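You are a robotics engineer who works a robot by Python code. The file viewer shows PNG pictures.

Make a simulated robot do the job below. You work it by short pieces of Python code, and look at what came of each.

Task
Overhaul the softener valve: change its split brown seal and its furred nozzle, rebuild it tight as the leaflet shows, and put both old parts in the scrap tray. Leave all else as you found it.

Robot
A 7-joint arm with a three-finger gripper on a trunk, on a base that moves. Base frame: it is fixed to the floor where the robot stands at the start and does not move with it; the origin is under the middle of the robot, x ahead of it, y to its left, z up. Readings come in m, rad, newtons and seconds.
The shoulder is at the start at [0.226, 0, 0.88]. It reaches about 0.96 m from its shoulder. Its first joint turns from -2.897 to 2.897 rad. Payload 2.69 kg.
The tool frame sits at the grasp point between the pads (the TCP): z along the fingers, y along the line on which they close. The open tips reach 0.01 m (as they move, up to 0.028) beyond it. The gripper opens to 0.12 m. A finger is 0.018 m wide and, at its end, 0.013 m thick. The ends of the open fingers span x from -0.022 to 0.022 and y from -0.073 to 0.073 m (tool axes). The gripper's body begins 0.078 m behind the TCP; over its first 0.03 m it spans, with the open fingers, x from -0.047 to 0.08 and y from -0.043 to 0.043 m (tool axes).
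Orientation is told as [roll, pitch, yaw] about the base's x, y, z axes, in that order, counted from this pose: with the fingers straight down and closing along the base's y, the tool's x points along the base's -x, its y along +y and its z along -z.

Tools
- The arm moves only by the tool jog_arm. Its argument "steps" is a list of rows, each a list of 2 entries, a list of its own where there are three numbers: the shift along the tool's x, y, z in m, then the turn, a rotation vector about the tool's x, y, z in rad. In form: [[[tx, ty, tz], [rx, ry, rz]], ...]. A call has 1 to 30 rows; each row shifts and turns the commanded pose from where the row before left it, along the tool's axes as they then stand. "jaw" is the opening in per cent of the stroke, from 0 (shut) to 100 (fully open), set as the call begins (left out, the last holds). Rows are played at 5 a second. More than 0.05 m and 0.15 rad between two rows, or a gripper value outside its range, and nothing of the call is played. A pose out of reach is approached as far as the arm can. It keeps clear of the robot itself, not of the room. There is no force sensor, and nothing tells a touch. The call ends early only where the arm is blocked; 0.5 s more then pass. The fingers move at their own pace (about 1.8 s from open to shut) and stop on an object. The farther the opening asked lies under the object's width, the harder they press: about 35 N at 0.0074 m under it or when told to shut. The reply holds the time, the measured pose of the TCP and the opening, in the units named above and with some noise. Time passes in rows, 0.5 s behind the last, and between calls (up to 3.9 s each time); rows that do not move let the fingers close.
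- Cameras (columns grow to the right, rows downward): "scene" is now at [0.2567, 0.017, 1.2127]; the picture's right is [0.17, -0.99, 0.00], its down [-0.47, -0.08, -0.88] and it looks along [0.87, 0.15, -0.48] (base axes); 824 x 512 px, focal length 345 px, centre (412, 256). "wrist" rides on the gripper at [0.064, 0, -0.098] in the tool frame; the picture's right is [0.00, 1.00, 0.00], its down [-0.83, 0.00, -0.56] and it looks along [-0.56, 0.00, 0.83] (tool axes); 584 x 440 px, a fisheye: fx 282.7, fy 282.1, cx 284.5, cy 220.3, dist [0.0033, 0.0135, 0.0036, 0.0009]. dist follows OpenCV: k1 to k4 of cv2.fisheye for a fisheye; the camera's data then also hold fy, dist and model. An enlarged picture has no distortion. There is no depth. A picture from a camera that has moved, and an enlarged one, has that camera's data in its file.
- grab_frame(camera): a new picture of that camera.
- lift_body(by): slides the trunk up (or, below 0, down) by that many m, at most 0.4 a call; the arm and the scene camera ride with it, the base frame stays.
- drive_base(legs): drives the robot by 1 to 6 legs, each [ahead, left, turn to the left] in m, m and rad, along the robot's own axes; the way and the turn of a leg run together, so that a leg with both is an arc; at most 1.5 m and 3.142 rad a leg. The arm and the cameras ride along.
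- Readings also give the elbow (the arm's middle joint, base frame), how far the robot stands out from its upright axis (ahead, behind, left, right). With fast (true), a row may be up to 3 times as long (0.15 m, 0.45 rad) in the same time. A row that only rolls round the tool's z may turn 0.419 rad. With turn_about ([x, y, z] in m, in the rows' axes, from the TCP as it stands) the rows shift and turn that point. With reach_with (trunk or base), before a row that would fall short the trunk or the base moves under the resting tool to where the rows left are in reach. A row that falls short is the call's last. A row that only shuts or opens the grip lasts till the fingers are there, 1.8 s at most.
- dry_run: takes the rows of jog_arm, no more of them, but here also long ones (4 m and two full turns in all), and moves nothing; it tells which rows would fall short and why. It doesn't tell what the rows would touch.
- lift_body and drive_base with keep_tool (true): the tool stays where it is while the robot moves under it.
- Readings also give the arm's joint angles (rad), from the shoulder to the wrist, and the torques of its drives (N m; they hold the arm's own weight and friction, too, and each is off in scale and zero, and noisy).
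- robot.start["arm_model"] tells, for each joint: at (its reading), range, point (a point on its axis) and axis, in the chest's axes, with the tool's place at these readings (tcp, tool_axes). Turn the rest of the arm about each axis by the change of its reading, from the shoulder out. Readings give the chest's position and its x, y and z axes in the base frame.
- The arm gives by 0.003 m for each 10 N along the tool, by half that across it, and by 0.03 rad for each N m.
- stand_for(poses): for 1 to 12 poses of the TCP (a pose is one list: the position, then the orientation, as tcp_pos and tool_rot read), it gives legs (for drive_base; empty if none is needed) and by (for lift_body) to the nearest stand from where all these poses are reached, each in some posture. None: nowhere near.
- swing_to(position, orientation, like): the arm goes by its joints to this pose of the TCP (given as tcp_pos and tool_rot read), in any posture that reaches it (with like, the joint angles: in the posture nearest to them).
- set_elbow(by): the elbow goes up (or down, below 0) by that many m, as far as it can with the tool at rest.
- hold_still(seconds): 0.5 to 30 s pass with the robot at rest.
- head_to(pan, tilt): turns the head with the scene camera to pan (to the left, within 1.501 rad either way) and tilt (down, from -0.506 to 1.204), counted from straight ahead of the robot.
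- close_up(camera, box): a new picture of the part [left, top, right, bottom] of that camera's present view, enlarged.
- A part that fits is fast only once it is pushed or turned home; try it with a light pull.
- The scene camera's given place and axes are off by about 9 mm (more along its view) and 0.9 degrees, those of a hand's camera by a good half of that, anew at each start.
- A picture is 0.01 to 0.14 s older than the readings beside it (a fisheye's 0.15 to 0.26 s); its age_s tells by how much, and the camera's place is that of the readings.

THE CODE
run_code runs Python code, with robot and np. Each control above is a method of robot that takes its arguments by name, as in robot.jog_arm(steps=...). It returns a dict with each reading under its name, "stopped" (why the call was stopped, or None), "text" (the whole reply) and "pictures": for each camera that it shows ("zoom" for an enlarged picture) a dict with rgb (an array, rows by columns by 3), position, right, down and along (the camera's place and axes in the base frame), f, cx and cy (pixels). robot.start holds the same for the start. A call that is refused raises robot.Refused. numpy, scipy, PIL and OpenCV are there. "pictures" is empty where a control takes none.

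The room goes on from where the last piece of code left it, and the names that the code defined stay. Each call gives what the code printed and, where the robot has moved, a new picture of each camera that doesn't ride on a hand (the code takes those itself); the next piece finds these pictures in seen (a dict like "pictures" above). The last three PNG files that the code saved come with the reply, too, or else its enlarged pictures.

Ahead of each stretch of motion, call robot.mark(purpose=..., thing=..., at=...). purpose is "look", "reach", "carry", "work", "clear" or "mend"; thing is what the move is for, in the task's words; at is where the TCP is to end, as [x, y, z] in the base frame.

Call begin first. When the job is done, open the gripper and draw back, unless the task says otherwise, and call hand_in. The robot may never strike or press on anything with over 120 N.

Request:
begin()

```text
The code runs in /workdir/runs/start0.
time_s: 0.0
tcp_pos: [0.522, -0.0996, 1.0345]
tool_rot: [0.0, 0.001, 0.0]
gripper_width: 0.12
joint angles: [-0.866, 2.143, 0.829, 1.806, 0.754, 2.011, 1.78]
joint torques: [0.22, 10.6, -6.19, -5.55, -0.08, 0.11, -0.02]
elbow: [0.4357, 0.2033, 1.0923]
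trunk travel left (down, up): [-0.457, 0.156]
robot x, y, heading: [-0.0011, 0.0015, 0.002]
stands out: [0.57, 0.306, 0.306, 0.306]
chest position: [0.1252, -0.0004, 0.8809]
chest axes: [[1.0, 0.0, 0.0], [0.0, 1.0, 0.0], [0.0, 0.0, 1.0]]
head pan, tilt: [0.166, 0.501]
at 0 s; pictures: scene
```

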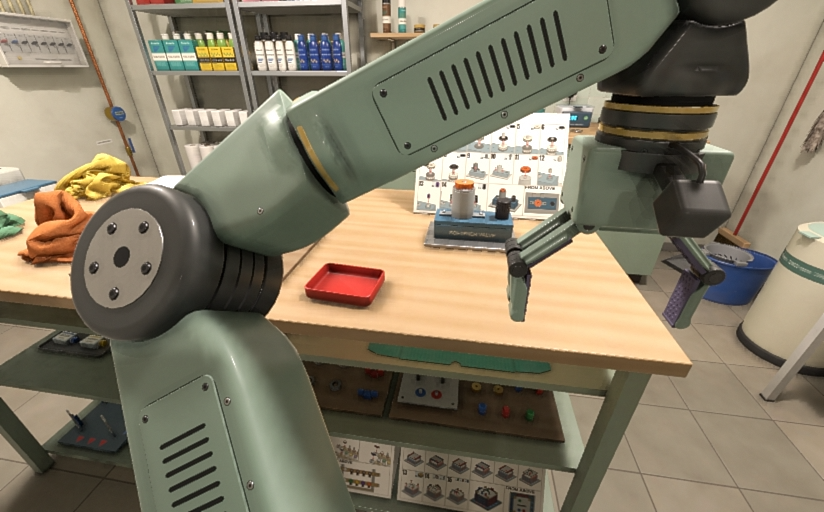

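```python
from PIL import Image
print(robot.start.keys())
print(robot.start['arm_model'])
r=robot.close_up(camera='scene',box=[405,105,585,225])
Image.fromarray(r['pictures']['zoom']['rgb']).save('a.png')
print(r['text'])
r=robot.close_up(camera='scene',box=[410,165,540,260])
Image.fromarray(r['pictures']['zoom']['rgb']).save('b.png')
r=robot.grab_frame(camera='wrist')
Image.fromarray(r['pictures']['wrist']['rgb']).save('c.png')
print({k:v for k,v in r['pictures']['wrist'].items() if k!='rgb'})
```

```text
dict_keys(['stopped', 'text', 'time_s', 'tcp_pos', 'tool_rot', 'gripper_width', 'joint angles', 'joint torques', 'elbow', 'trunk travel left (down, up)', 'robot x, y, heading', 'stands out', 'chest position', 'chest axes', 'head pan, tilt', 'pictures', 'arm_model'])
{'at': [-0.86499, 2.14414, 0.82938, 1.80589, 0.75398, 2.00992, 1.78006], 'range': [[-2.86234, 2.86234], [-1.15192, 2.16421], [-2.56563, 2.56563], [0.03491, 2.56563], [-2.86234, 2.86234], [-2.00713, 2.00713], [-3.00197, 3.00197]], 'point': [[0.1, 0.0, 0.1], [0.1, 0.0, 0.0], [0.1589, 0.0691, 0.0586], [0.3076, 0.2035, 0.2153], [0.3506, 0.1172, 0.2876], [0.3966, -0.0995, 0.3917], [0.3966, -0.0995, 0.3217]], 'axis': [[0.0, 0.0, -1.0], [0.7611, -0.6486, 0.0], [0.5449, 0.6394, 0.5424], [0.7735, -0.1335, -0.6196], [0.1879, -0.8853, 0.4253], [0.9782, 0.2076, -0.0001], [-0.0001, -0.0002, -1.0]], 'slides': [False, False, False, False, False, False, False], 'tcp': [0.3966, -0.0996, 0.1563], 'tool_axes': [[-1.0, 0.0002, 0.0001], [0.0002, 1.0, -0.0002], [-0.0001, -0.0002, -1.0]]}
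4.27 times; it has an f, cx and cy of its own
{'position': array([ 0.459 , -0.1008,  1.1349]), 'right': array([-4.2e-03,  1.0e+00,  6.0e-04]), 'down': array([0.8316, 0.0032, 0.5553]), 'along': array([ 0.5553,  0.0029, -0.8316]), 'f': 282.7, 'cx': 284.5, 'cy': 220.3, 'fy': 282.1, 'dist': array([0.0033, 0.0135, 0.0036, 0.0009]), 'model': 'fisheye', 'age_s': 0.221}
at 0 s; pictures: a.png, b.png, c.png
```

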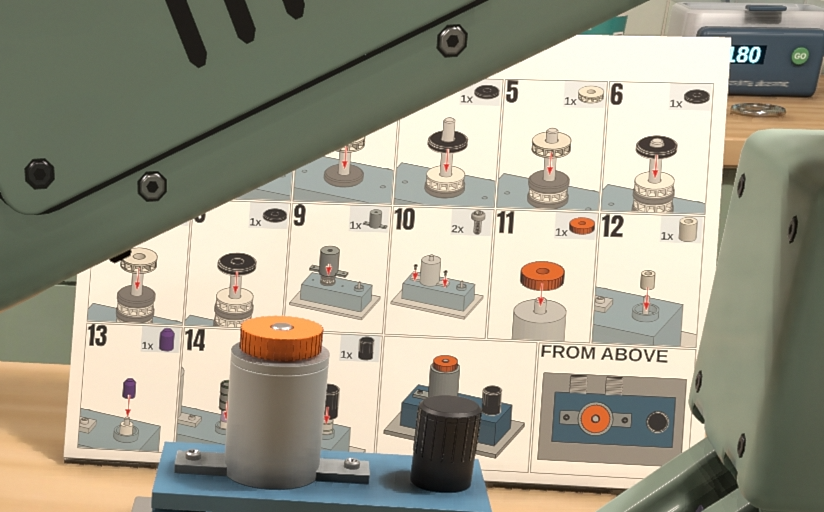

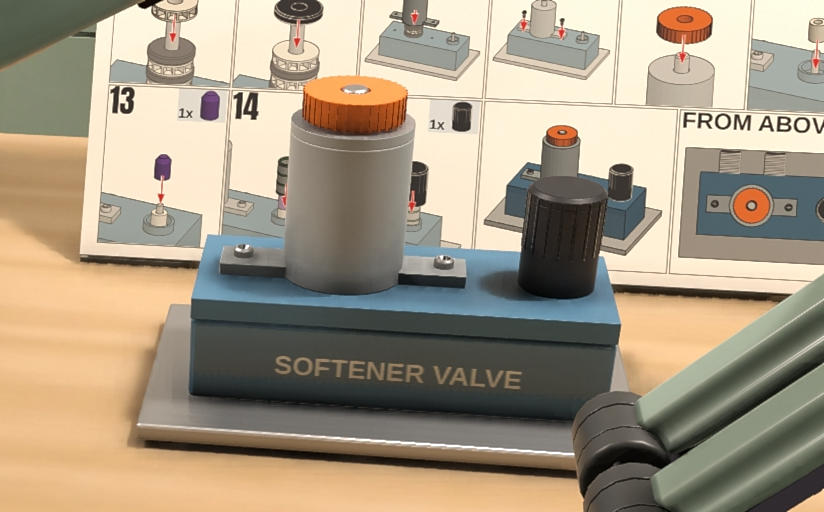

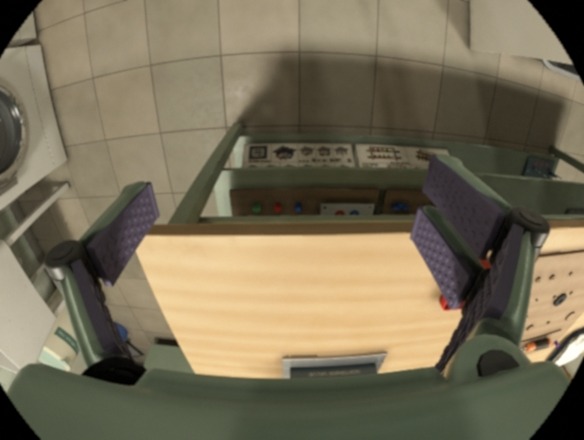

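```python
r=robot.close_up(camera='wrist',box=[470,210,584,380])
Image.fromarray(r['pictures']['zoom']['rgb']).rotate(180).save('a.png')
r=robot.close_up(camera='scene',box=[495,110,580,170])
Image.fromarray(r['pictures']['zoom']['rgb']).save('b.png')
r=robot.close_up(camera='scene',box=[410,150,510,220])
Image.fromarray(r['pictures']['zoom']['rgb']).save('c.png')
print(robot.start['text'])
```

```text
time_s: 0.0
tcp_pos: [0.522, -0.0996, 1.0345]
tool_rot: [0.0, 0.001, 0.0]
gripper_width: 0.12
joint angles: [-0.866, 2.143, 0.829, 1.806, 0.754, 2.011, 1.78]
joint torques: [0.22, 10.6, -6.19, -5.55, -0.08, 0.11, -0.02]
elbow: [0.4357, 0.2033, 1.0923]
trunk travel left (down, up): [-0.457, 0.156]
robot x, y, heading: [-0.0011, 0.0015, 0.002]
stands out: [0.57, 0.306, 0.306, 0.306]
chest position: [0.1252, -0.0004, 0.8809]
chest axes: [[1.0, 0.0, 0.0], [0.0, 1.0, 0.0], [0.0, 0.0, 1.0]]
head pan, tilt: [0.166, 0.501]
at 0 s; pictures: a.png, b.png, c.png
```

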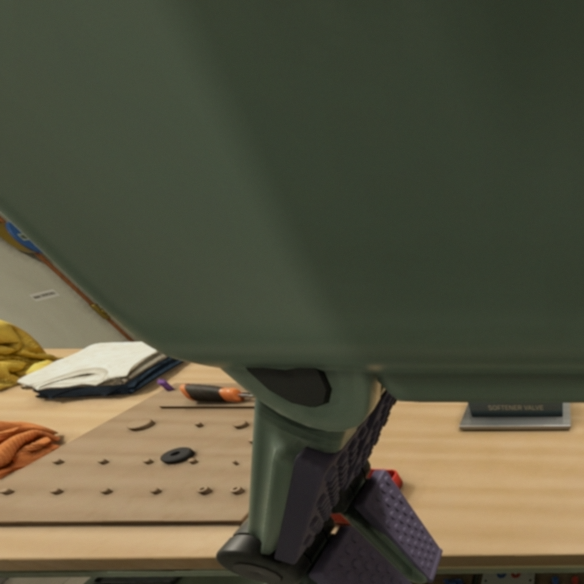

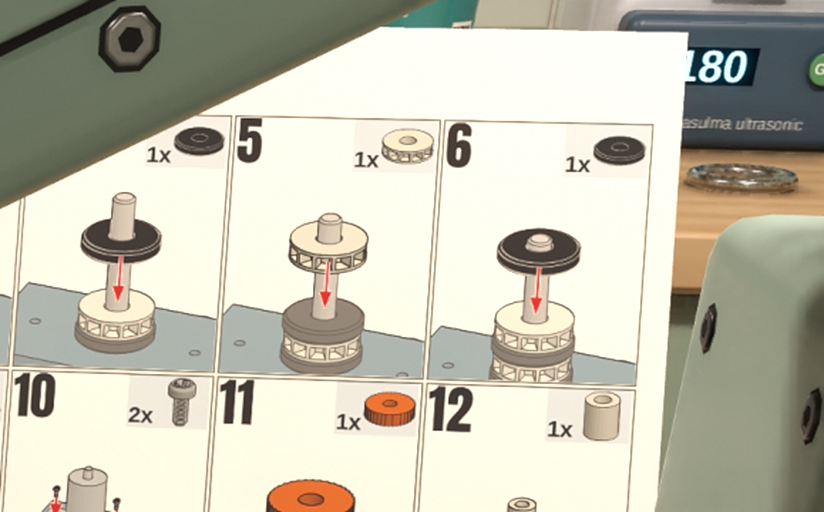

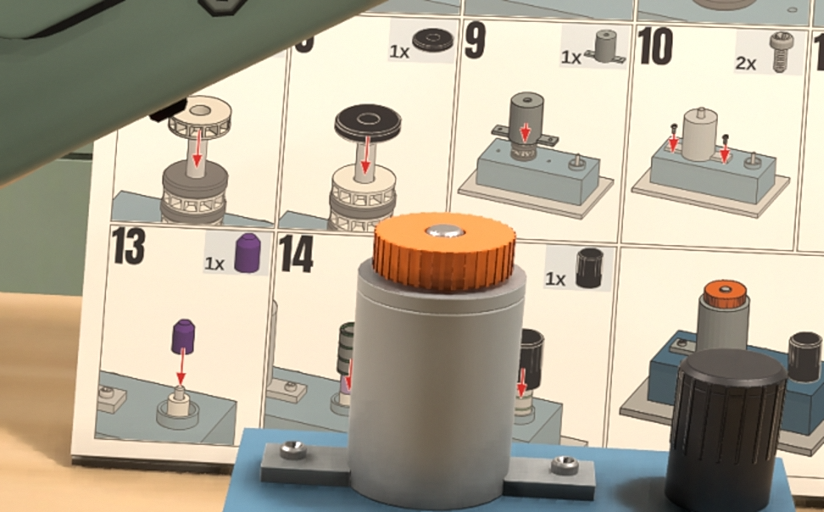

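```python
import cv2, time
from scipy.spatial.transform import Rotation as Rot
from scipy.optimize import least_squares
np.set_printoptions(precision=4,suppress=True,linewidth=160)
AM=robot.start['arm_model']
Q0=np.array(AM['at']); PT=np.array(AM['point']); AX=np.array(AM['axis']); AX/=np.linalg.norm(AX,axis=1)[:,None]
RNG=np.array(AM['range'])
def fk(q,allp=False):
    R=np.eye(3);t=np.zeros(3);pts=[]
    for i in range(7):
        pts.append(R@PT[i]+t)
        Ri=Rot.from_rotvec(AX[i]*(q[i]-Q0[i])).as_matrix()
        ti=PT[i]-Ri@PT[i]
        t=R@ti+t;R=R@Ri
    p=R@np.array(AM['tcp'])+t; Rt=R@np.array(AM['tool_axes']).T
    return (p,Rt,np.array(pts)) if allp else (p,Rt)
R0=np.diag([-1.,1,-1])
def rpy2R(rpy): return Rot.from_euler('xyz',rpy).as_matrix()@R0
def R2rpy(R): return Rot.from_matrix(R@R0).as_euler('xyz')
print(fk(np.zeros(7),True))
def ik(p,R,q0,w=1e-3):
    def f(q):
        pp,RR=fk(q)
        return np.r_[pp-p,0.3*Rot.from_matrix(RR@R.T).as_rotvec(),w*(q-q0)]
    s=least_squares(f,np.clip(q0,RNG[:,0]+1e-3,RNG[:,1]-1e-3),bounds=(RNG[:,0],RNG[:,1]))
    return s.x,np.linalg.norm(s.fun[:6])
rng=np.random.default_rng(0)
for tgt in [[0.55,-0.2,-0.1],[0.55,0.25,-0.17],[0.4,-0.1,0.0]]:
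    print('tgt',tgt)
    for k in range(14):
        q,e=ik(np.array(tgt),R0,rng.uniform(RNG[:,0],RNG[:,1]))
        if e<2e-3: print(q,fk(q,True)[2][3])
```

```text
(array([ 0.1   , -0.    , -0.9554]), array([[-1.,  0.,  0.],
       [ 0.,  1.,  0.],
       [-0.,  0., -1.]]), array([[ 0.1   ,  0.    ,  0.1   ],
       [ 0.1   ,  0.    ,  0.    ],
       [ 0.1   , -0.    , -0.1081],
       [ 0.1352,  0.    , -0.36  ],
       [ 0.1   ,  0.    , -0.4753],
       [ 0.1   ,  0.    , -0.72  ],
       [ 0.1   ,  0.    , -0.79  ]]))
tgt [0.55, -0.2, -0.1]
[-0.5005  2.1642  1.7101  1.7697 -2.1401 -1.3455 -1.1605] [0.381  0.1139 0.1973]
[-0.4003  1.4839  1.1426  1.7696 -1.5672 -2.0071 -1.3498] [ 0.444   0.1107 -0.0166]
[-0.5129  1.9704  1.5445  1.7697  1.1738  1.5176  1.8902] [0.406  0.1318 0.1409]
[-0.508   1.8907  1.4809  1.7697 -1.902  -1.5921 -1.2799] [0.4148 0.1351 0.1162]
[ 1.2367  1.4844 -1.1429  1.7695 -1.574   2.0068 -2.6282] [ 0.2484 -0.3295 -0.0165]
[ 1.3489  1.9641 -1.5394  1.7696 -1.179   1.5235 -2.724 ] [ 0.2075 -0.3162  0.139 ]
[ 1.3366  2.1642 -1.71    1.7695 -1.0015  1.3457 -2.8174] [ 0.2039 -0.2849  0.1972]
[-0.4003  1.484   1.1426  1.7696 -1.5672 -2.0071 -1.3498] [ 0.444   0.1107 -0.0166]
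[-0.5071  2.117   1.6675  1.7697  1.0456  1.3861  1.9558] [0.3875 0.1196 0.1841]
tgt [0.55, 0.25, -0.17]
[-1.2906  1.3081  1.1608  1.7371  1.7848  2.0071  2.7975] [ 0.2282  0.3287 -0.0799]
[ 0.3186  1.4199 -1.2705  1.737  -1.6761  1.8895 -1.7629] [ 0.4501 -0.08   -0.0439]
[-1.303   2.1642  1.9515  1.7372  0.9943  1.1631  2.9475] [0.2125 0.2862 0.1905]
[-1.3608  1.9966  1.7747  1.7372 -1.9706 -1.3177 -0.2807] [0.2028 0.3164 0.1422]
tgt [0.4, -0.1, 0.0]
[-1.0577  2.1642  1.0911  2.1845 -2.3152 -1.5615 -1.2724] [0.2693 0.2368 0.2148]
[-1.0578  2.1642  1.0911  2.1845 -2.3152 -1.5615 -1.2724] [0.2693 0.2368 0.2148]
[-0.7459  1.6999  0.9134  2.1844 -2.0954 -2.0056 -1.6012] [0.3791 0.2199 0.0677]
[ 1.5536  1.9323 -1.0203  2.1845  2.1923 -1.7685  0.7978] [ 0.1358 -0.3297  0.1445]
[ 1.5041  1.8582 -0.9905  2.1845  2.1586 -1.8407  0.849 ] [ 0.1521 -0.3371  0.1206]
[ 1.5827  1.9772 -1.0366  2.1844 -0.9276  1.7262 -2.3753] [ 0.1265 -0.324   0.1588]
[-0.942   1.981   1.0379  2.1844  0.9258  1.7225  1.7349] [0.3146 0.2434 0.16  ]
[-0.7447  1.6985  0.9126  2.1845  1.0468  2.0071  1.5393] [0.3795 0.2197 0.0672]
[ 1.4322  1.757  -0.9436  2.1844 -1.0247  1.9444 -2.223 ] [ 0.1766 -0.3427  0.087 ]
at 0 s; pictures: none, as the robot has not moved
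```

```python
def ray(pic,u,v):
    if pic.get('model')=='fisheye':
        K=np.array([[pic['f'],0,pic['cx']],[0,pic['fy'],pic['cy']],[0,0,1]])
        xd=(u-pic['cx'])/pic['f'];yd=(v-pic['cy'])/pic['fy'];td=np.hypot(xd,yd);k=pic['dist'];t=td
        for _ in range(20):
            t=td/(1+k[0]*t**2+k[1]*t**4+k[2]*t**6+k[3]*t**8)
        s=np.sin(t)/max(td,1e-9)
        d=np.array([xd*s,yd*s,np.cos(t)])
    else:
        d=np.array([(u-pic['cx'])/pic['f'],(v-pic['cy'])/pic.get('fy',pic['f']),1.])
    d=d[0]*np.array(pic['right'])+d[1]*np.array(pic['down'])+d[2]*np.array(pic['along'])
    return np.array(pic['position']),d/np.linalg.norm(d)
def onz(pic,u,v,z):
    o,d=ray(pic,u,v);return o+d*(z-o[2])/d[2]
def tri(*rs):
    A=np.zeros((3,3));b=np.zeros(3)
    for o,d in rs:
        M=np.eye(3)-np.outer(d,d);A+=M;b+=M@o
    p=np.linalg.solve(A,b)
    return p,np.array([np.linalg.norm(np.cross(p-o,d)) for o,d in rs])
def proj(pic,P):
    P=np.atleast_2d(P)-pic['position']
    x=P@pic['right'];y=P@pic['down'];z=P@pic['along']
    if pic.get('model')=='fisheye':
        r=np.hypot(x,y);t=np.arctan2(r,z);k=pic['dist'];td=t*(1+k[0]*t**2+k[1]*t**4+k[2]*t**6+k[3]*t**8)
        return np.c_[pic['cx']+pic['f']*x/r*td,pic['cy']+pic['fy']*y/r*td]
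    return np.c_[pic['cx']+pic['f']*x/z,pic['cy']+pic.get('fy',pic['f'])*y/z]
def save(pic,name): Image.fromarray(pic['rgb']).save(name)
def zoom(cam,box,name=None):
    p=robot.close_up(camera=cam,box=[int(round(b)) for b in box])['pictures']['zoom']
    if name: save(p,name)
    return p
def grab(cam,name=None):
    p=robot.grab_frame(camera=cam)['pictures'][cam]
    if name: save(p,name)
    return p
S0=grab('scene');W0=grab('wrist')
zs=zoom('scene',[410,165,540,260]);zw=zoom('wrist',[275,335,395,385],'a.png')
print({k:v for k,v in zw.items() if k!='rgb'},zw['rgb'].shape)
print(tri(ray(zs,138,427),ray(W0,387,353)))
print(tri(ray(S0,692,364),ray(W0,136,236)))
for z in [0.84,0.85,0.86]: print(z,onz(zs,138,437,z),onz(S0,692,364,z),onz(S0,300,323,z),onz(S0,345,290,z))
```

```text
{'position': array([ 0.459 , -0.1008,  1.1349]), 'right': array([-0.0042,  1.    ,  0.0006]), 'down': array([0.8316, 0.0032, 0.5553]), 'along': array([ 0.5553,  0.0029, -0.8316]), 'f': 1155.3, 'cx': 43.5, 'cy': -360.1, 'age_s': 0.221} (584, 584, 3)
(array([0.9551, 0.1063, 0.8636]), array([0.0042, 0.0042]))
(array([ 0.6945, -0.3284,  0.8252]), array([0.0038, 0.0038]))
0.84 [0.9826 0.1096 0.84  ] [ 0.6775 -0.3193  0.84  ] [0.6693 0.2752 0.84  ] [0.7746 0.2337 0.84  ]
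0.85 [0.9632 0.1071 0.85  ] [ 0.6662 -0.3102  0.85  ] [0.6582 0.2682 0.85  ] [0.7607 0.2279 0.85  ]
0.86 [0.9437 0.1046 0.86  ] [ 0.6549 -0.3012  0.86  ] [0.6472 0.2613 0.86  ] [0.7468 0.2221 0.86  ]
at 0 s; pictures: a.png
```

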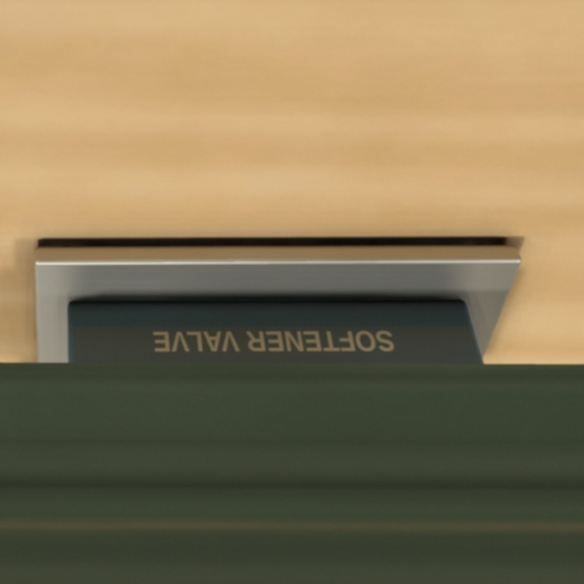

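```python
robot.mark(purpose='reach',thing='softener valve',at=[0.78,0.12,1.175])
r=robot.lift_body(by=0.14)
r=robot.drive_base(legs=[[0.26,0.22,0]])
r=robot.head_to(pan=0.0,tilt=0.72)
print(r['text'])
W1=grab('wrist');Image.fromarray(W1['rgb']).rotate(180).resize((1168,880),Image.LANCZOS).save('a.png')
```

```text
time_s: 5.8
tcp_pos: [0.7864, 0.1168, 1.1756]
tool_rot: [0.0, 0.001, 0.0]
gripper_width: 0.12
joint angles: [-0.864, 2.143, 0.829, 1.805, 0.754, 2.012, 1.778]
joint torques: [-0.22, 10.75, -6.45, -5.57, -0.03, 0.04, -0.06]
elbow: [0.6994, 0.4196, 1.2345]
trunk travel left (down, up): [-0.596, 0.017]
robot x, y, heading: [0.2671, 0.2158, -0.0]
stands out: [0.57, 0.306, 0.306, 0.306]
chest position: [0.3893, 0.2157, 1.0199]
chest axes: [[1.0, 0.0, 0.0], [0.0, 1.0, 0.0], [0.0, 0.0, 1.0]]
head pan, tilt: [0.0, 0.721]
at 6 s; pictures: scene, a.png
```

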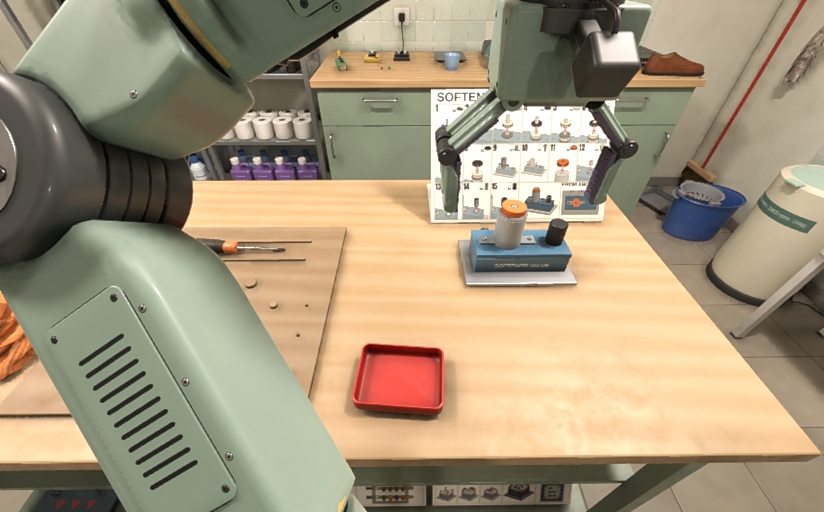

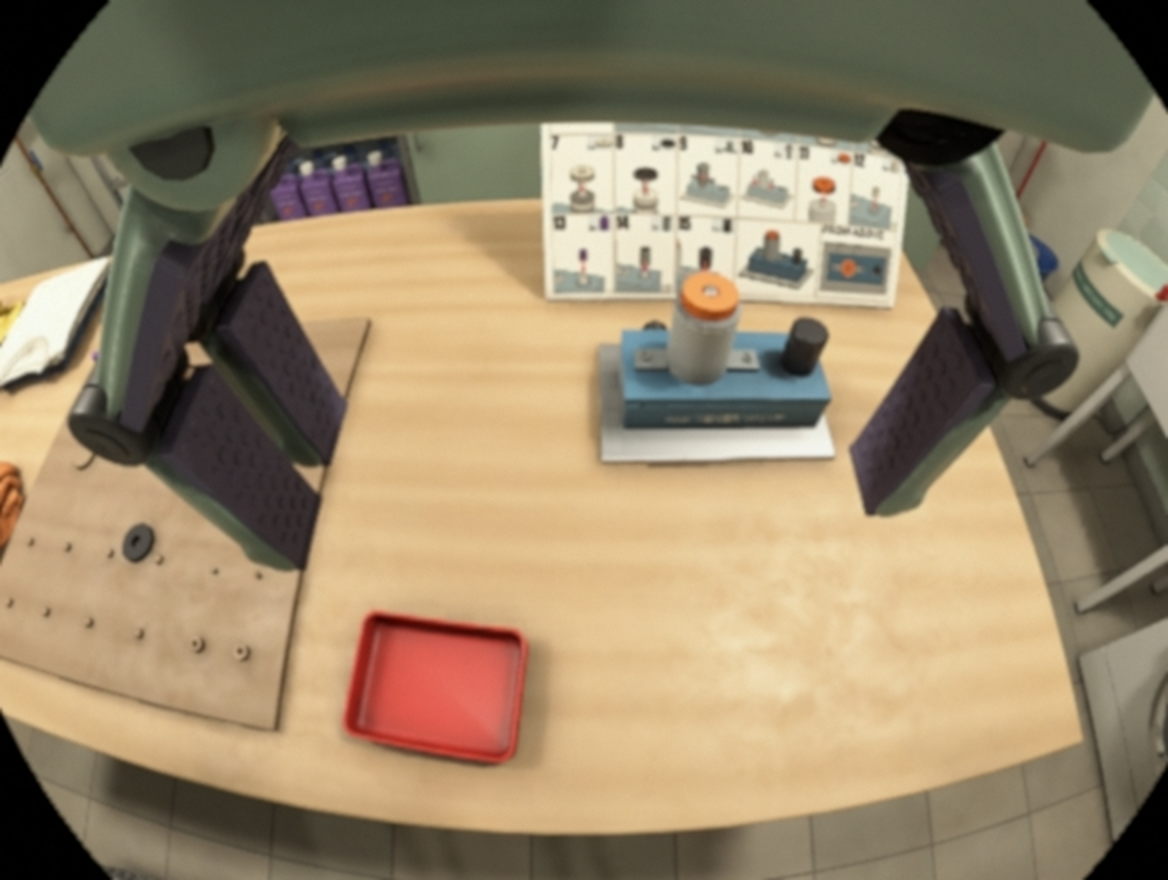

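```python
S1=seen['scene']
z1a=zoom('scene',[425,85,565,172],'a.png')
z1b=zoom('scene',[190,215,350,345],'b.png')
z1c=zoom('wrist',[420,80,584,244]);Image.fromarray(z1c['rgb']).rotate(180).resize((1168,1168),Image.LANCZOS).save('c.png')
```

```text
at 6 s; pictures: a.png, b.png, c.png
```

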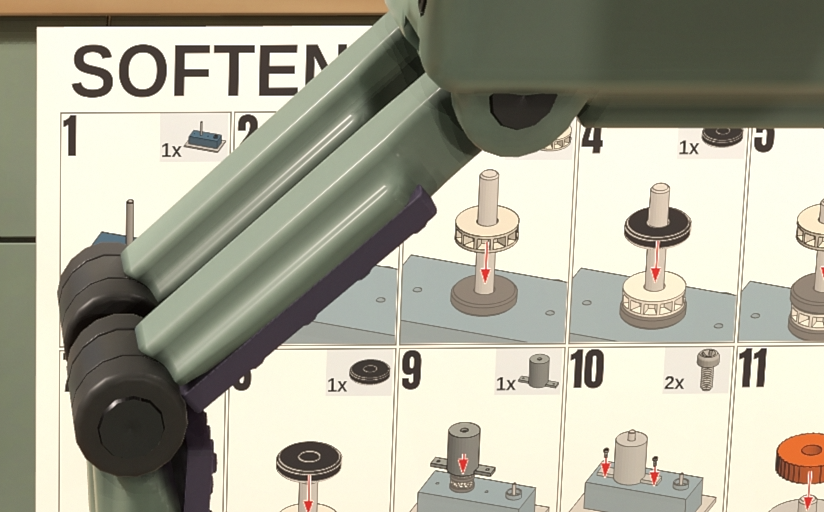

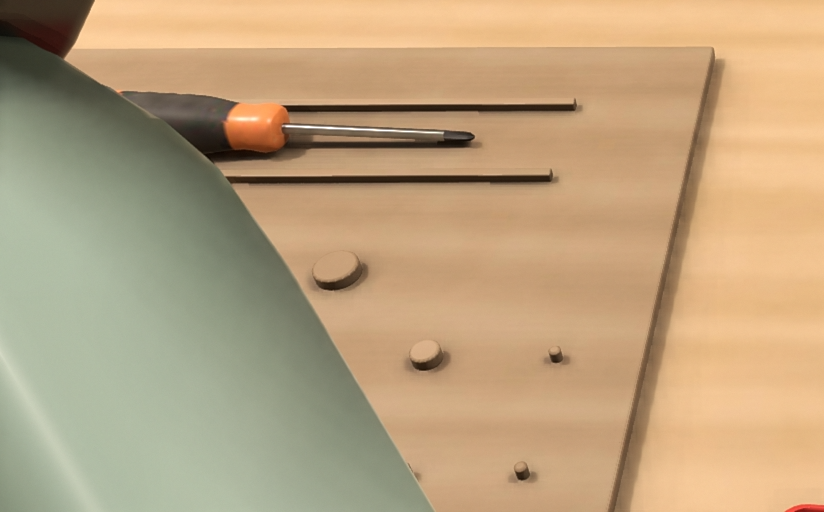

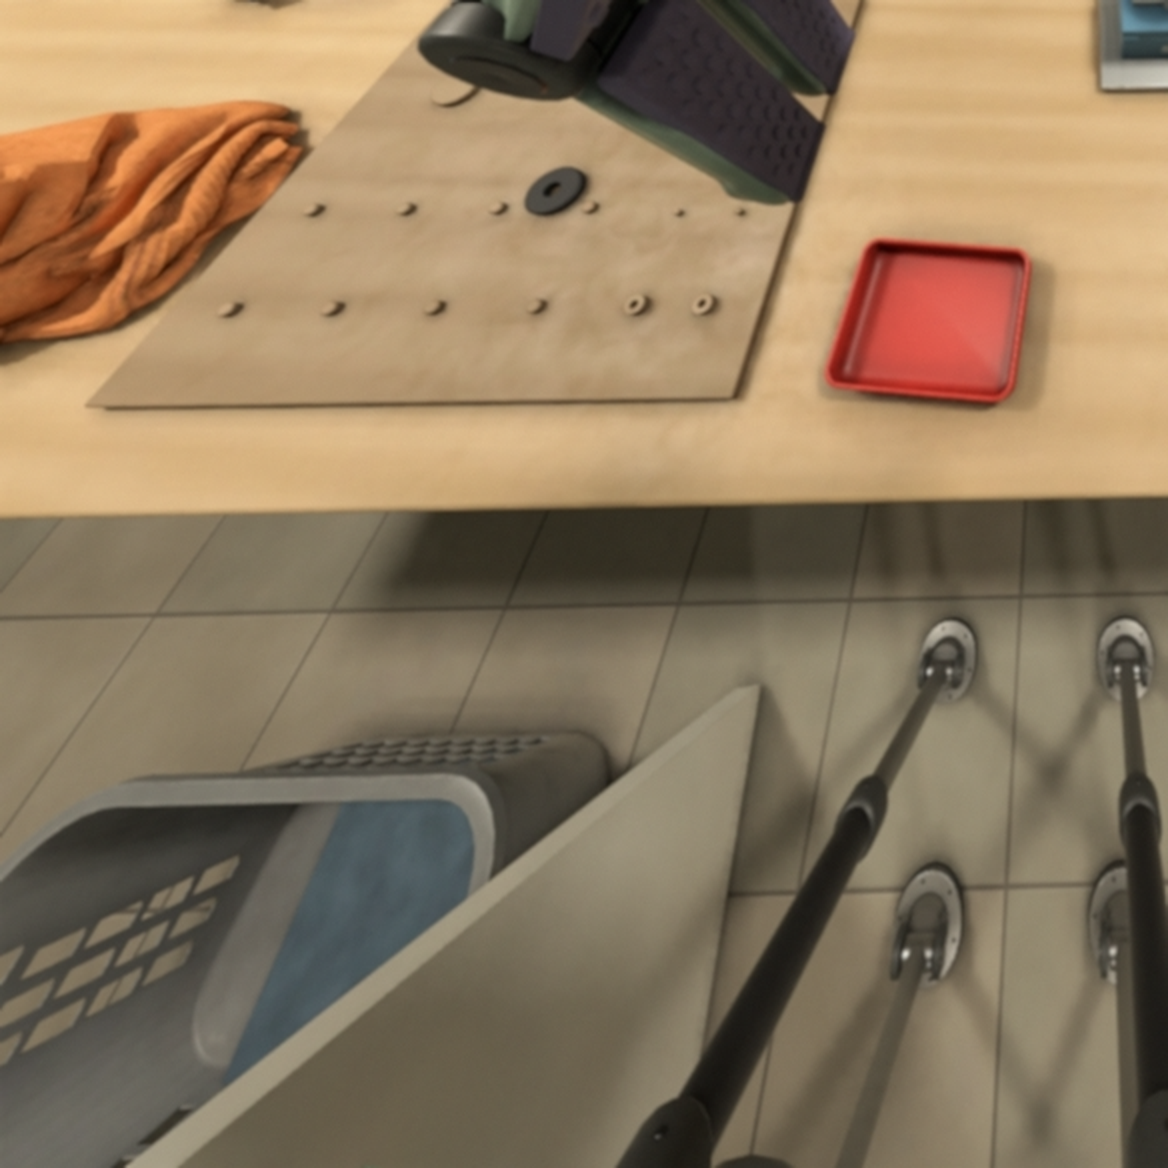

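```python
z1d=zoom('scene',[450,190,590,290],'a.png')
z1e=zoom('wrist',[160,205,290,335]);Image.fromarray(z1e['rgb']).rotate(180).resize((1168,1168),Image.LANCZOS).save('b.png')
z1f=zoom('wrist',[215,280,320,385]);Image.fromarray(z1f['rgb']).rotate(180).resize((1168,1168),Image.LANCZOS).save('c.png')
```

```text
at 6 s; pictures: a.png, b.png, c.png
```

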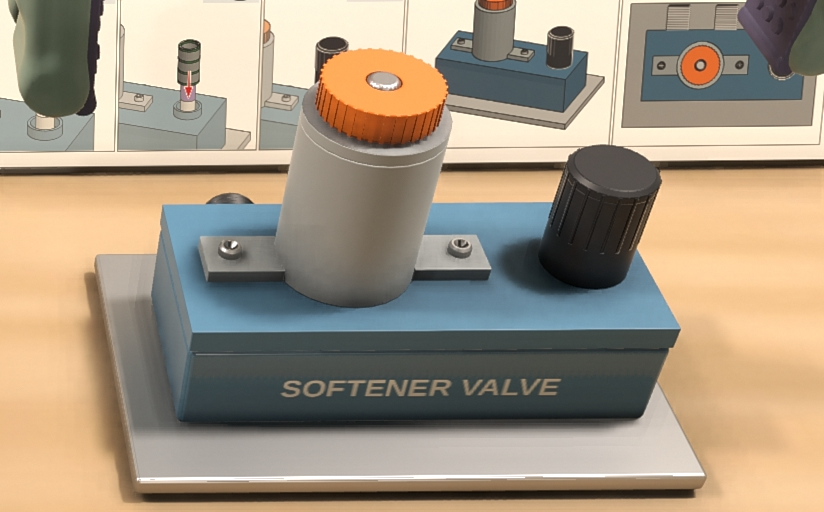

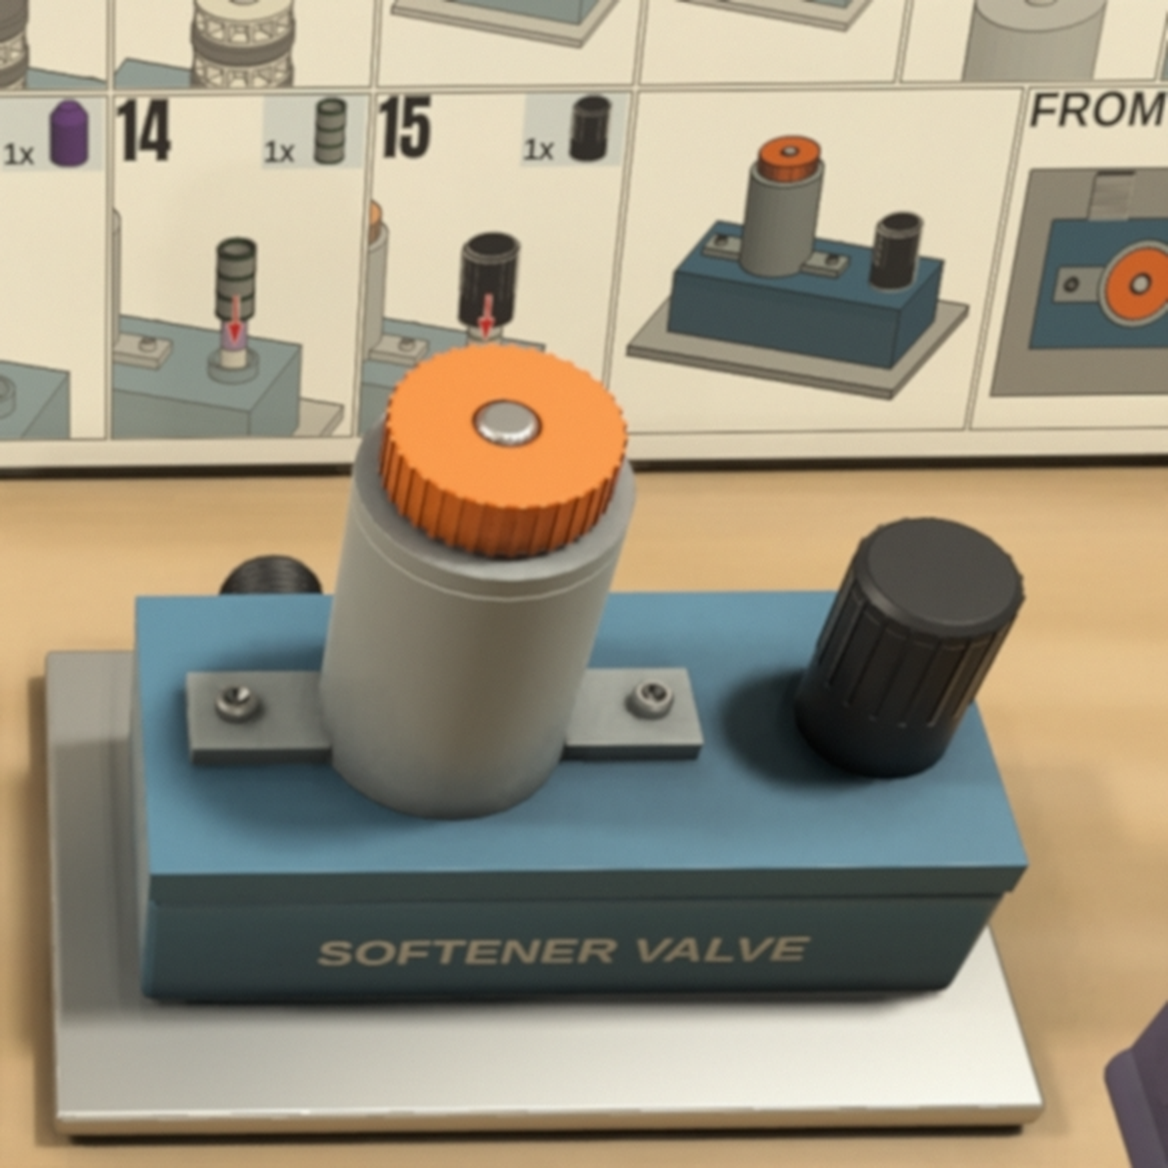

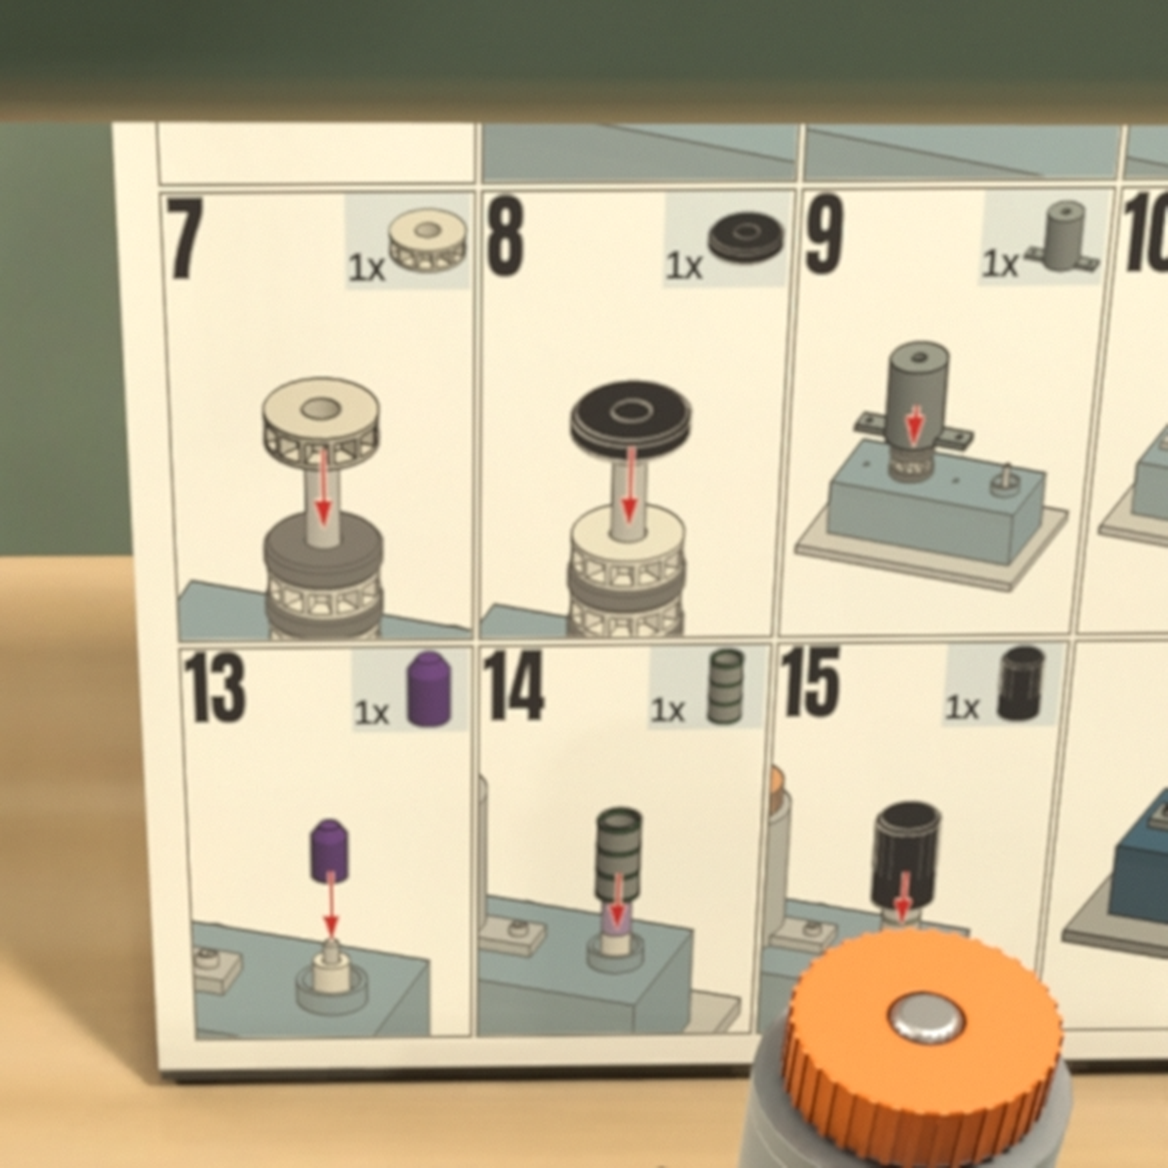

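```python
for i in range(4):
    r=robot.grab_frame(camera='wrist');p=r['pictures']['wrist'];print([k for k in r if k!='pictures'],p['position'],p['along'],p['right'])
print(r['text'])
def rw(u,v,s=2,n=584): return (n-0.5-(u+0.5)/s, n-0.5-(v+0.5)/s)
# valve points scene zoom z1d / wrist zoom z1e / first scene zoom zs
pts={'rodtop':((384,79),(507,421),(354,89)),'scrL':((229,247),(237,698),(243,249)),'scrR':((460,245),(653,694),(444,261)),
'captop':((614,170),(934,571),(566,191)),'bodyFL':((189,332),(150,874),(191,298)),'bodyFR':((680,329),(1027,866),(620,324)),'bodyBL':((162,205),(136,597),(207,235)),'plateFL':((136,479),(57,1113),(138,424))}
for k,(a,b,c) in pts.items():
    print(k,tri(ray(z1d,*a),ray(z1e,*rw(*b)),ray(zs,*c)))
print('poles',onz(z1c,*rw(945,660),0),onz(z1c,*rw(1125,660),0),onz(z1c,*rw(928,920),0))
for nm,uv in {'tip':(474,136),'shaft0':(285,129),'capboss':(336,267),'scrboss':(425,351),'pin':(555,350),'pin2':(521,466)}.items(): print(nm,onz(z1b,*uv,0.845))
for uv in [(232,308),(334,307),(436,306),(538,305),(636,303),(703,303),(315,208),(408,208),(499,207),(591,206),(680,212),(742,212),(555,190),(455,92)]: print(uv,onz(z1c,*rw(*uv),0.845))
```

```text
['stopped', 'text', 'taken'] [0.7235 0.117  1.2745] [ 0.5561  0.0023 -0.8311] [-0.004  1.     0.   ]
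['stopped', 'text', 'taken'] [0.7235 0.117  1.2745] [ 0.5561  0.0023 -0.8311] [-0.004  1.     0.   ]
['stopped', 'text', 'taken'] [0.7235 0.117  1.2745] [ 0.5561  0.0023 -0.8311] [-0.004  1.     0.   ]
['stopped', 'text', 'taken'] [0.7235 0.117  1.2745] [ 0.5561  0.0023 -0.8311] [-0.004  1.     0.   ]
taken
rodtop (array([1.0626, 0.0269, 0.9775]), array([0.0038, 0.0035, 0.0007]))
scrL (array([1.0616, 0.0729, 0.9001]), array([0.0038, 0.0038, 0.0004]))
scrR (array([ 1.0638, -0.0191,  0.8993]), array([0.0036, 0.0031, 0.0006]))
captop (array([ 1.0644, -0.0694,  0.9357]), array([0.0041, 0.0034, 0.0013]))
bodyFL (array([1.0197, 0.0928, 0.8915]), array([0.0029, 0.0034, 0.0012]))
bodyFR (array([ 1.0218, -0.0944,  0.8916]), array([0.0031, 0.0024, 0.0009]))
bodyBL (array([1.1013, 0.0936, 0.8909]), array([0.0042, 0.0045, 0.0006]))
plateFL (array([0.9895, 0.1118, 0.8425]), array([0.0031, 0.004 , 0.0013]))
poles [0.3729 0.3741 0.    ] [0.3741 0.0706 0.    ] [0.1232 0.3557 0.    ]
tip [1.0873 0.4914 0.845 ]
shaft0 [1.0933 0.5983 0.845 ]
capboss [0.9864 0.5323 0.845 ]
scrboss [0.9317 0.4715 0.845 ]
pin [0.9323 0.4108 0.845 ]
pin2 [0.8668 0.4104 0.845 ]
(232, 308) [0.7863 0.7818 0.845 ]
(334, 307) [0.7873 0.7041 0.845 ]
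(436, 306) [0.7883 0.6263 0.845 ]
(538, 305) [0.7893 0.5484 0.845 ]
(636, 303) [0.791  0.4737 0.845 ]
(703, 303) [0.7912 0.422  0.845 ]
(315, 208) [0.8642 0.7847 0.845 ]
(408, 208) [0.8646 0.7055 0.845 ]
(499, 207) [0.8657 0.6286 0.845 ]
(591, 206) [0.8669 0.5506 0.845 ]
(680, 212) [0.862  0.4723 0.845 ]
(742, 212) [0.8623 0.4197 0.845 ]
(555, 190) [0.8809 0.5897 0.845 ]
(455, 92) [0.9796 0.7463 0.845 ]
at 6 s; pictures: none, as the robot has not moved
```

```python
from scipy.spatial.transform import Slerp
class C: pass
st=C(); st.p=np.array([0.7864,0.1168,1.1750]); st.R=R0.copy(); st.log=[]; st.last=None
def Rz(a): return Rot.from_rotvec([0,0,a]).as_matrix()
def Ry(a): return Rot.from_rotvec([0,a,0]).as_matrix()
def Rx(a): return Rot.from_rotvec([a,0,0]).as_matrix()
def down(yaw=0): return Rz(yaw)@R0
def rows_from(poses,p=None,R=None):
    p=st.p.copy() if p is None else p; R=st.R.copy() if R is None else R; rows=[]
    for P,Q in poses:
        rows.append([[float(x) for x in R.T@(P-p)],[float(x) for x in Rot.from_matrix(R.T@Q).as_rotvec()]]); p,R=P,Q
    return rows
def path(wps,v=0.04,w=0.13,vend=None,blend=0.03,p=None,R=None,acc=0.015):
    """smooth poses through waypoints [(p,R)], corners rounded"""
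    p=st.p if p is None else p; R=st.R if R is None else R
    P=[np.array(p,float)];Q=[R]
    for x in wps:
        if isinstance(x,tuple): P.append(np.array(x[0],float));Q.append(x[1])
        else: P.append(np.array(x,float));Q.append(Q[-1])
    n=len(P)-1; sl=Slerp(np.arange(n+1),Rot.from_matrix(np.array(Q)))
    us=np.linspace(0,n,400*n+1); pos=np.c_[[np.interp(us,np.arange(n+1),[q[k] for q in P]) for k in range(3)]].T
    for i in range(1,n):
        L0=np.linalg.norm(P[i]-P[i-1]);L1=np.linalg.norm(P[i+1]-P[i])
        if min(L0,L1)<1e-6: continue
        b=blend[i-1] if hasattr(blend,'__len__') else blend
        if b<=0: continue
        f0=min(b/L0,0.5);f1=min(b/L1,0.5)
        A=P[i]+(P[i-1]-P[i])*f0;B=P[i]+(P[i+1]-P[i])*f1
        m=(us>=i-f0)&(us<=i+f1);u=us[m];t=np.where(u<i,0.5*(u-(i-f0))/f0,0.5+0.5*(u-i)/f1)[:,None]
        pos[m]=(1-t)**2*A+2*t*(1-t)*P[i]+t**2*B
    rot=sl(us)
    ds=np.linalg.norm(np.diff(pos,axis=0),axis=1);da=(rot[:-1].inv()*rot[1:]).magnitude()
    d=np.maximum(ds,da*v/w)+1e-12;s=np.r_[0,np.cumsum(d)];S=s[-1];sm=(s[1:]+s[:-1])/2
    v0=min(v,0.006); ve=min(v,0.004) if vend is None else vend
    vv=np.minimum(v,np.minimum(np.sqrt(v0**2+2*acc*sm),np.sqrt(ve**2+2*acc*(S-sm))))
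    T=np.r_[0,np.cumsum(d/vv)];N=max(1,int(np.ceil(T[-1]-1e-6)))
    uu=np.interp(np.linspace(0,T[-1],N+1)[1:],T,us)
    return [(np.array([np.interp(u,us,pos[:,k]) for k in range(3)]),sl(min(u,n)).as_matrix()) for u in uu]
def play(poses,jaw=None,quiet=False,**kw):
    for i in range(0,len(poses),30):
        ch=poses[i:i+30]; a=dict(steps=rows_from(ch),**kw)
        if jaw is not None: a['jaw']=float(jaw)
        r=robot.jog_arm(**a); st.last=r
        st.p,st.R=ch[-1][0].copy(),ch[-1][1].copy()
        st.log.append((st.p.copy(),st.R.copy(),r))
        if r['stopped']:
            print('STOPPED',r['text']); raise RuntimeError('stopped')
    if not quiet: rep(r)
    return r
def rep(r):
    e=np.array(r['tcp_pos'])-st.p; er=Rot.from_matrix(rpy2R(r['tool_rot'])@st.R.T).as_rotvec()
    print('t',r['time_s'],'cmd',st.p,'err mm',np.round(e*1e3,1),'rot err',np.round(er,3),'w',r['gripper_width'],'\n   q',r['joint angles'],'tau',r['joint torques'])
def go(wps,jaw=None,quiet=False,**kw): return play(path(wps,**kw),jaw,quiet)
def grip(jaw,quiet=False): return play([(st.p,st.R)],jaw,quiet)
def J(w): return w/0.12*100
def mark(pu,th,at): robot.mark(purpose=pu,thing=th,at=[float(x) for x in at])
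print('leaflet foot',onz(z1d,400,168,0.835))
tg=np.array([1.0626,0.027,1.05])
mark('reach','orange wheel',tg)
r=go([[1.03,0.037,1.10],tg],jaw=J(0.058),blend=0.05)
print(r['text'])
W2=grab('wrist');print(W2['position'],W2['along'],W2['right'])
def up(pic,name,s=2):
    im=Image.fromarray(pic['rgb']).rotate(180);im.resize((im.width*s,im.height*s),Image.LANCZOS).save(name)
up(W2,'a.png')
```

```text
leaflet foot [ 1.2003 -0.0423  0.835 ]
t 8.4 cmd [1.0626 0.027  1.05  ] err mm [ 0.4 -2.1  2. ] rot err [ 0.003  0.006 -0.003] w 0.058 
   q [-0.239, 1.972, 1.428, 1.025, 1.283, 1.895, 2.281] tau [-0.13, 21.71, -7.9, -2.05, 0.01, 0.02, -0.15]
time_s: 8.4
tcp_pos: [1.063, 0.0249, 1.052]
tool_rot: [0.003, 0.006, -0.003]
gripper_width: 0.058
joint angles: [-0.239, 1.972, 1.428, 1.025, 1.283, 1.895, 2.281]
joint torques: [-0.13, 21.71, -7.9, -2.05, 0.01, 0.02, -0.15]
elbow: [0.8201, 0.2575, 1.1638]
joints allow a turn about the tool's z of: [0.698, -5.236]
trunk travel left (down, up): [-0.596, 0.017]
robot x, y, heading: [0.2671, 0.2157, -0.0]
stands out: [0.852, 0.306, 0.306, 0.306]
chest position: [0.3893, 0.2156, 1.0195]
chest axes: [[1.0, 0.0, 0.0], [0.0, 1.0, 0.0], [0.0, 0.0, 1.0]]
head pan, tilt: [0.0, 0.721]
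[1.0005 0.026  1.1496] [ 0.5508  0.0023 -0.8346] [-0.0014  1.      0.0018]
at 8 s; pictures: scene, a.png
```

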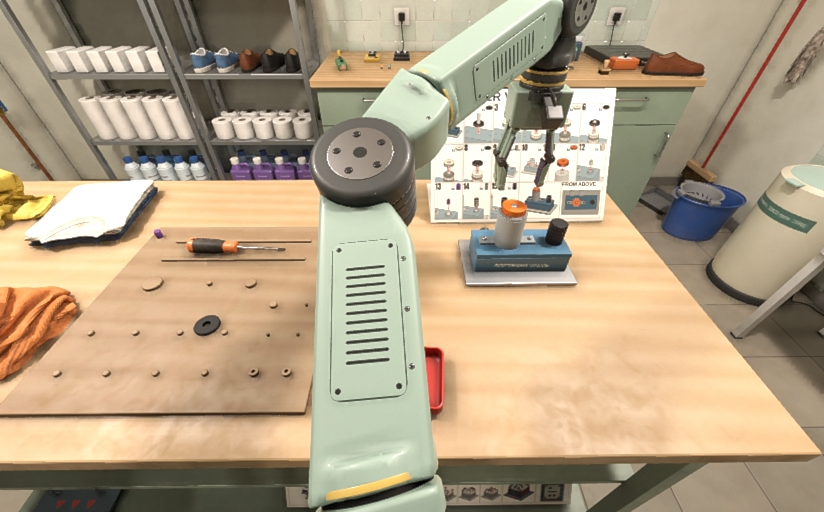

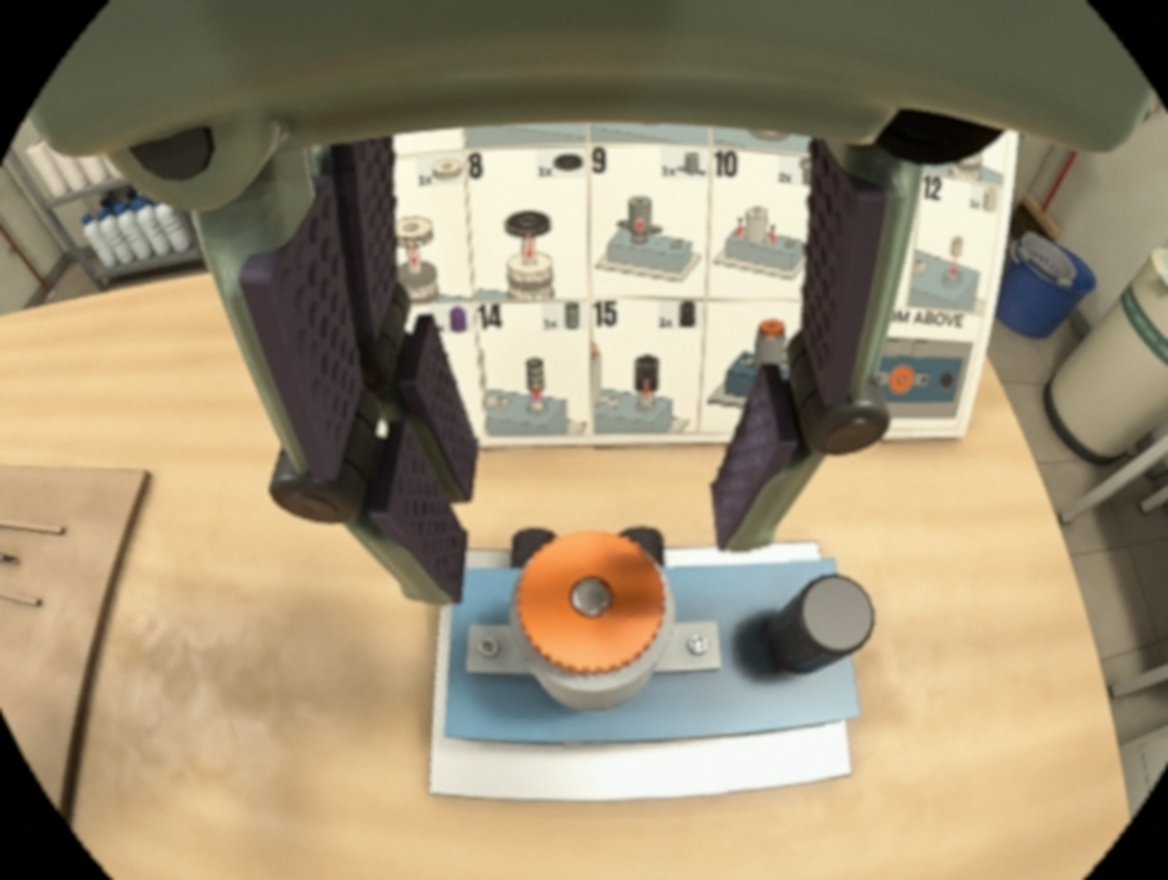

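```python
S2=seen['scene']
z2a=zoom('scene',[145,205,300,280],'a.png')
z2b=zoom('scene',[175,300,312,390],'b.png')
z2c=zoom('scene',[470,70,610,260],'c.png')
```

```text
at 8 s; pictures: a.png, b.png, c.png
```

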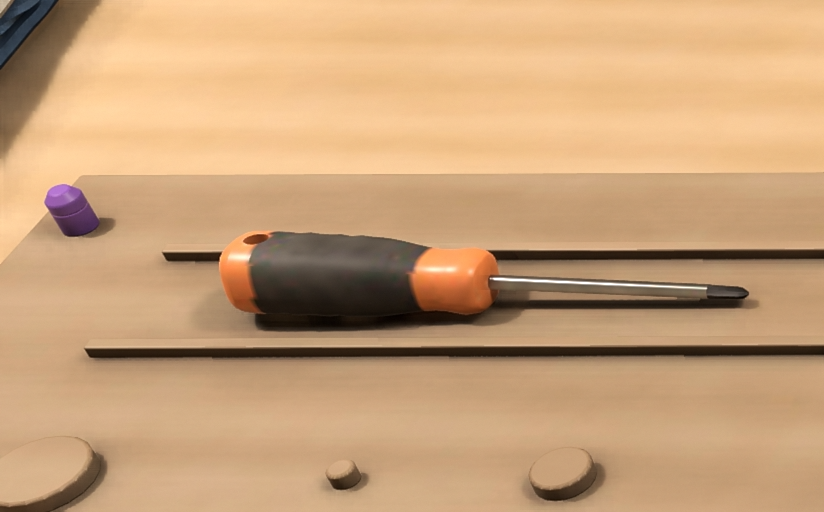

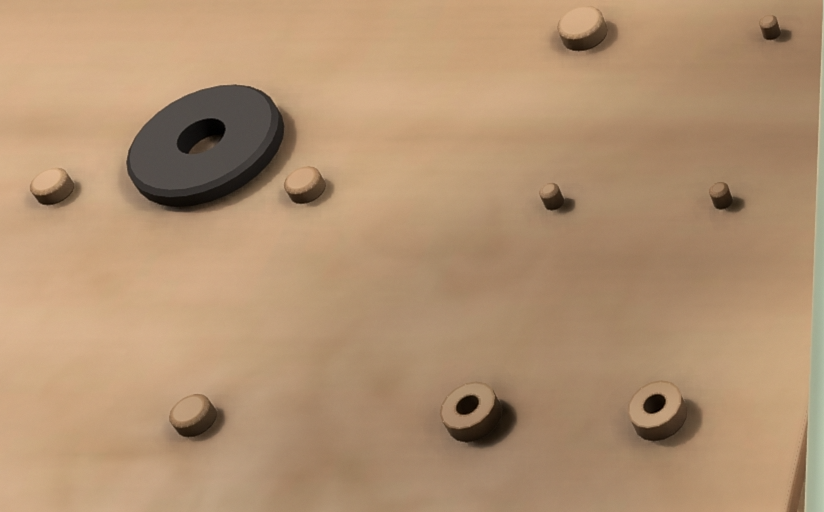

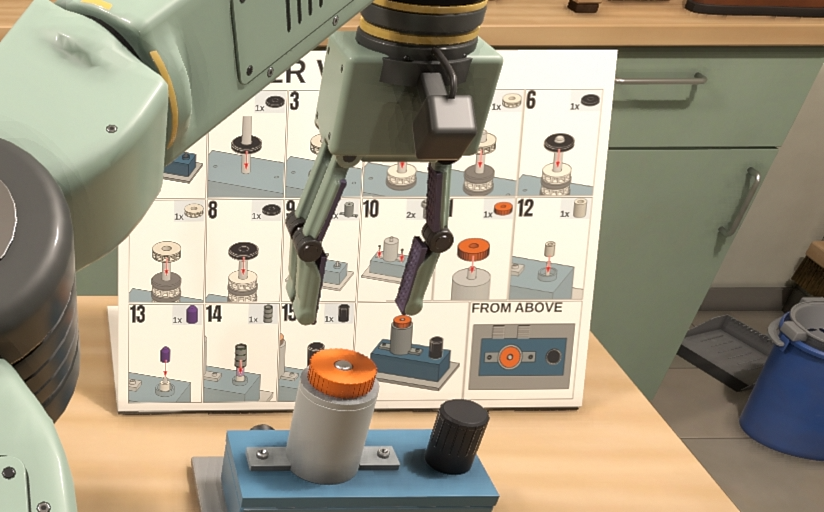

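```python
z2d=zoom('wrist',[140,40,380,240]);up(z2d,'a.png')
z2e=zoom('wrist',[225,80,350,190]);up(z2e,'b.png')
z2f=zoom('scene',[475,130,575,195],'c.png')
for z in (z2d,z2e,z2f): print({k:v for k,v in z.items() if k!='rgb'},z['rgb'].shape)
```

```text
{'position': array([1.0005, 0.026 , 1.1496]), 'right': array([-0.0014,  1.    ,  0.0018]), 'down': array([0.8347, 0.0002, 0.5508]), 'along': array([ 0.5508,  0.0023, -0.8346]), 'f': 547.9, 'cx': 360.0, 'cy': 496.1, 'age_s': 0.229} (584, 584, 3)
{'position': array([1.0005, 0.026 , 1.1496]), 'right': array([-0.0014,  1.    ,  0.0018]), 'down': array([0.8347, 0.0002, 0.5508]), 'along': array([ 0.5508,  0.0023, -0.8346]), 'f': 1191.4, 'cx': 277.3, 'cy': 685.3, 'age_s': 0.229} (584, 584, 3)
{'position': array([0.5135, 0.216 , 1.3299]), 'right': array([ 0., -1.,  0.]), 'down': array([-0.6601,  0.    , -0.7512]), 'along': array([ 0.7512,  0.    , -0.6601]), 'f': 2715.0, 'cx': -478.1, 'cy': 992.5, 'age_s': 0.031} (512, 824, 3)
at 8 s; pictures: a.png, b.png, c.png
```

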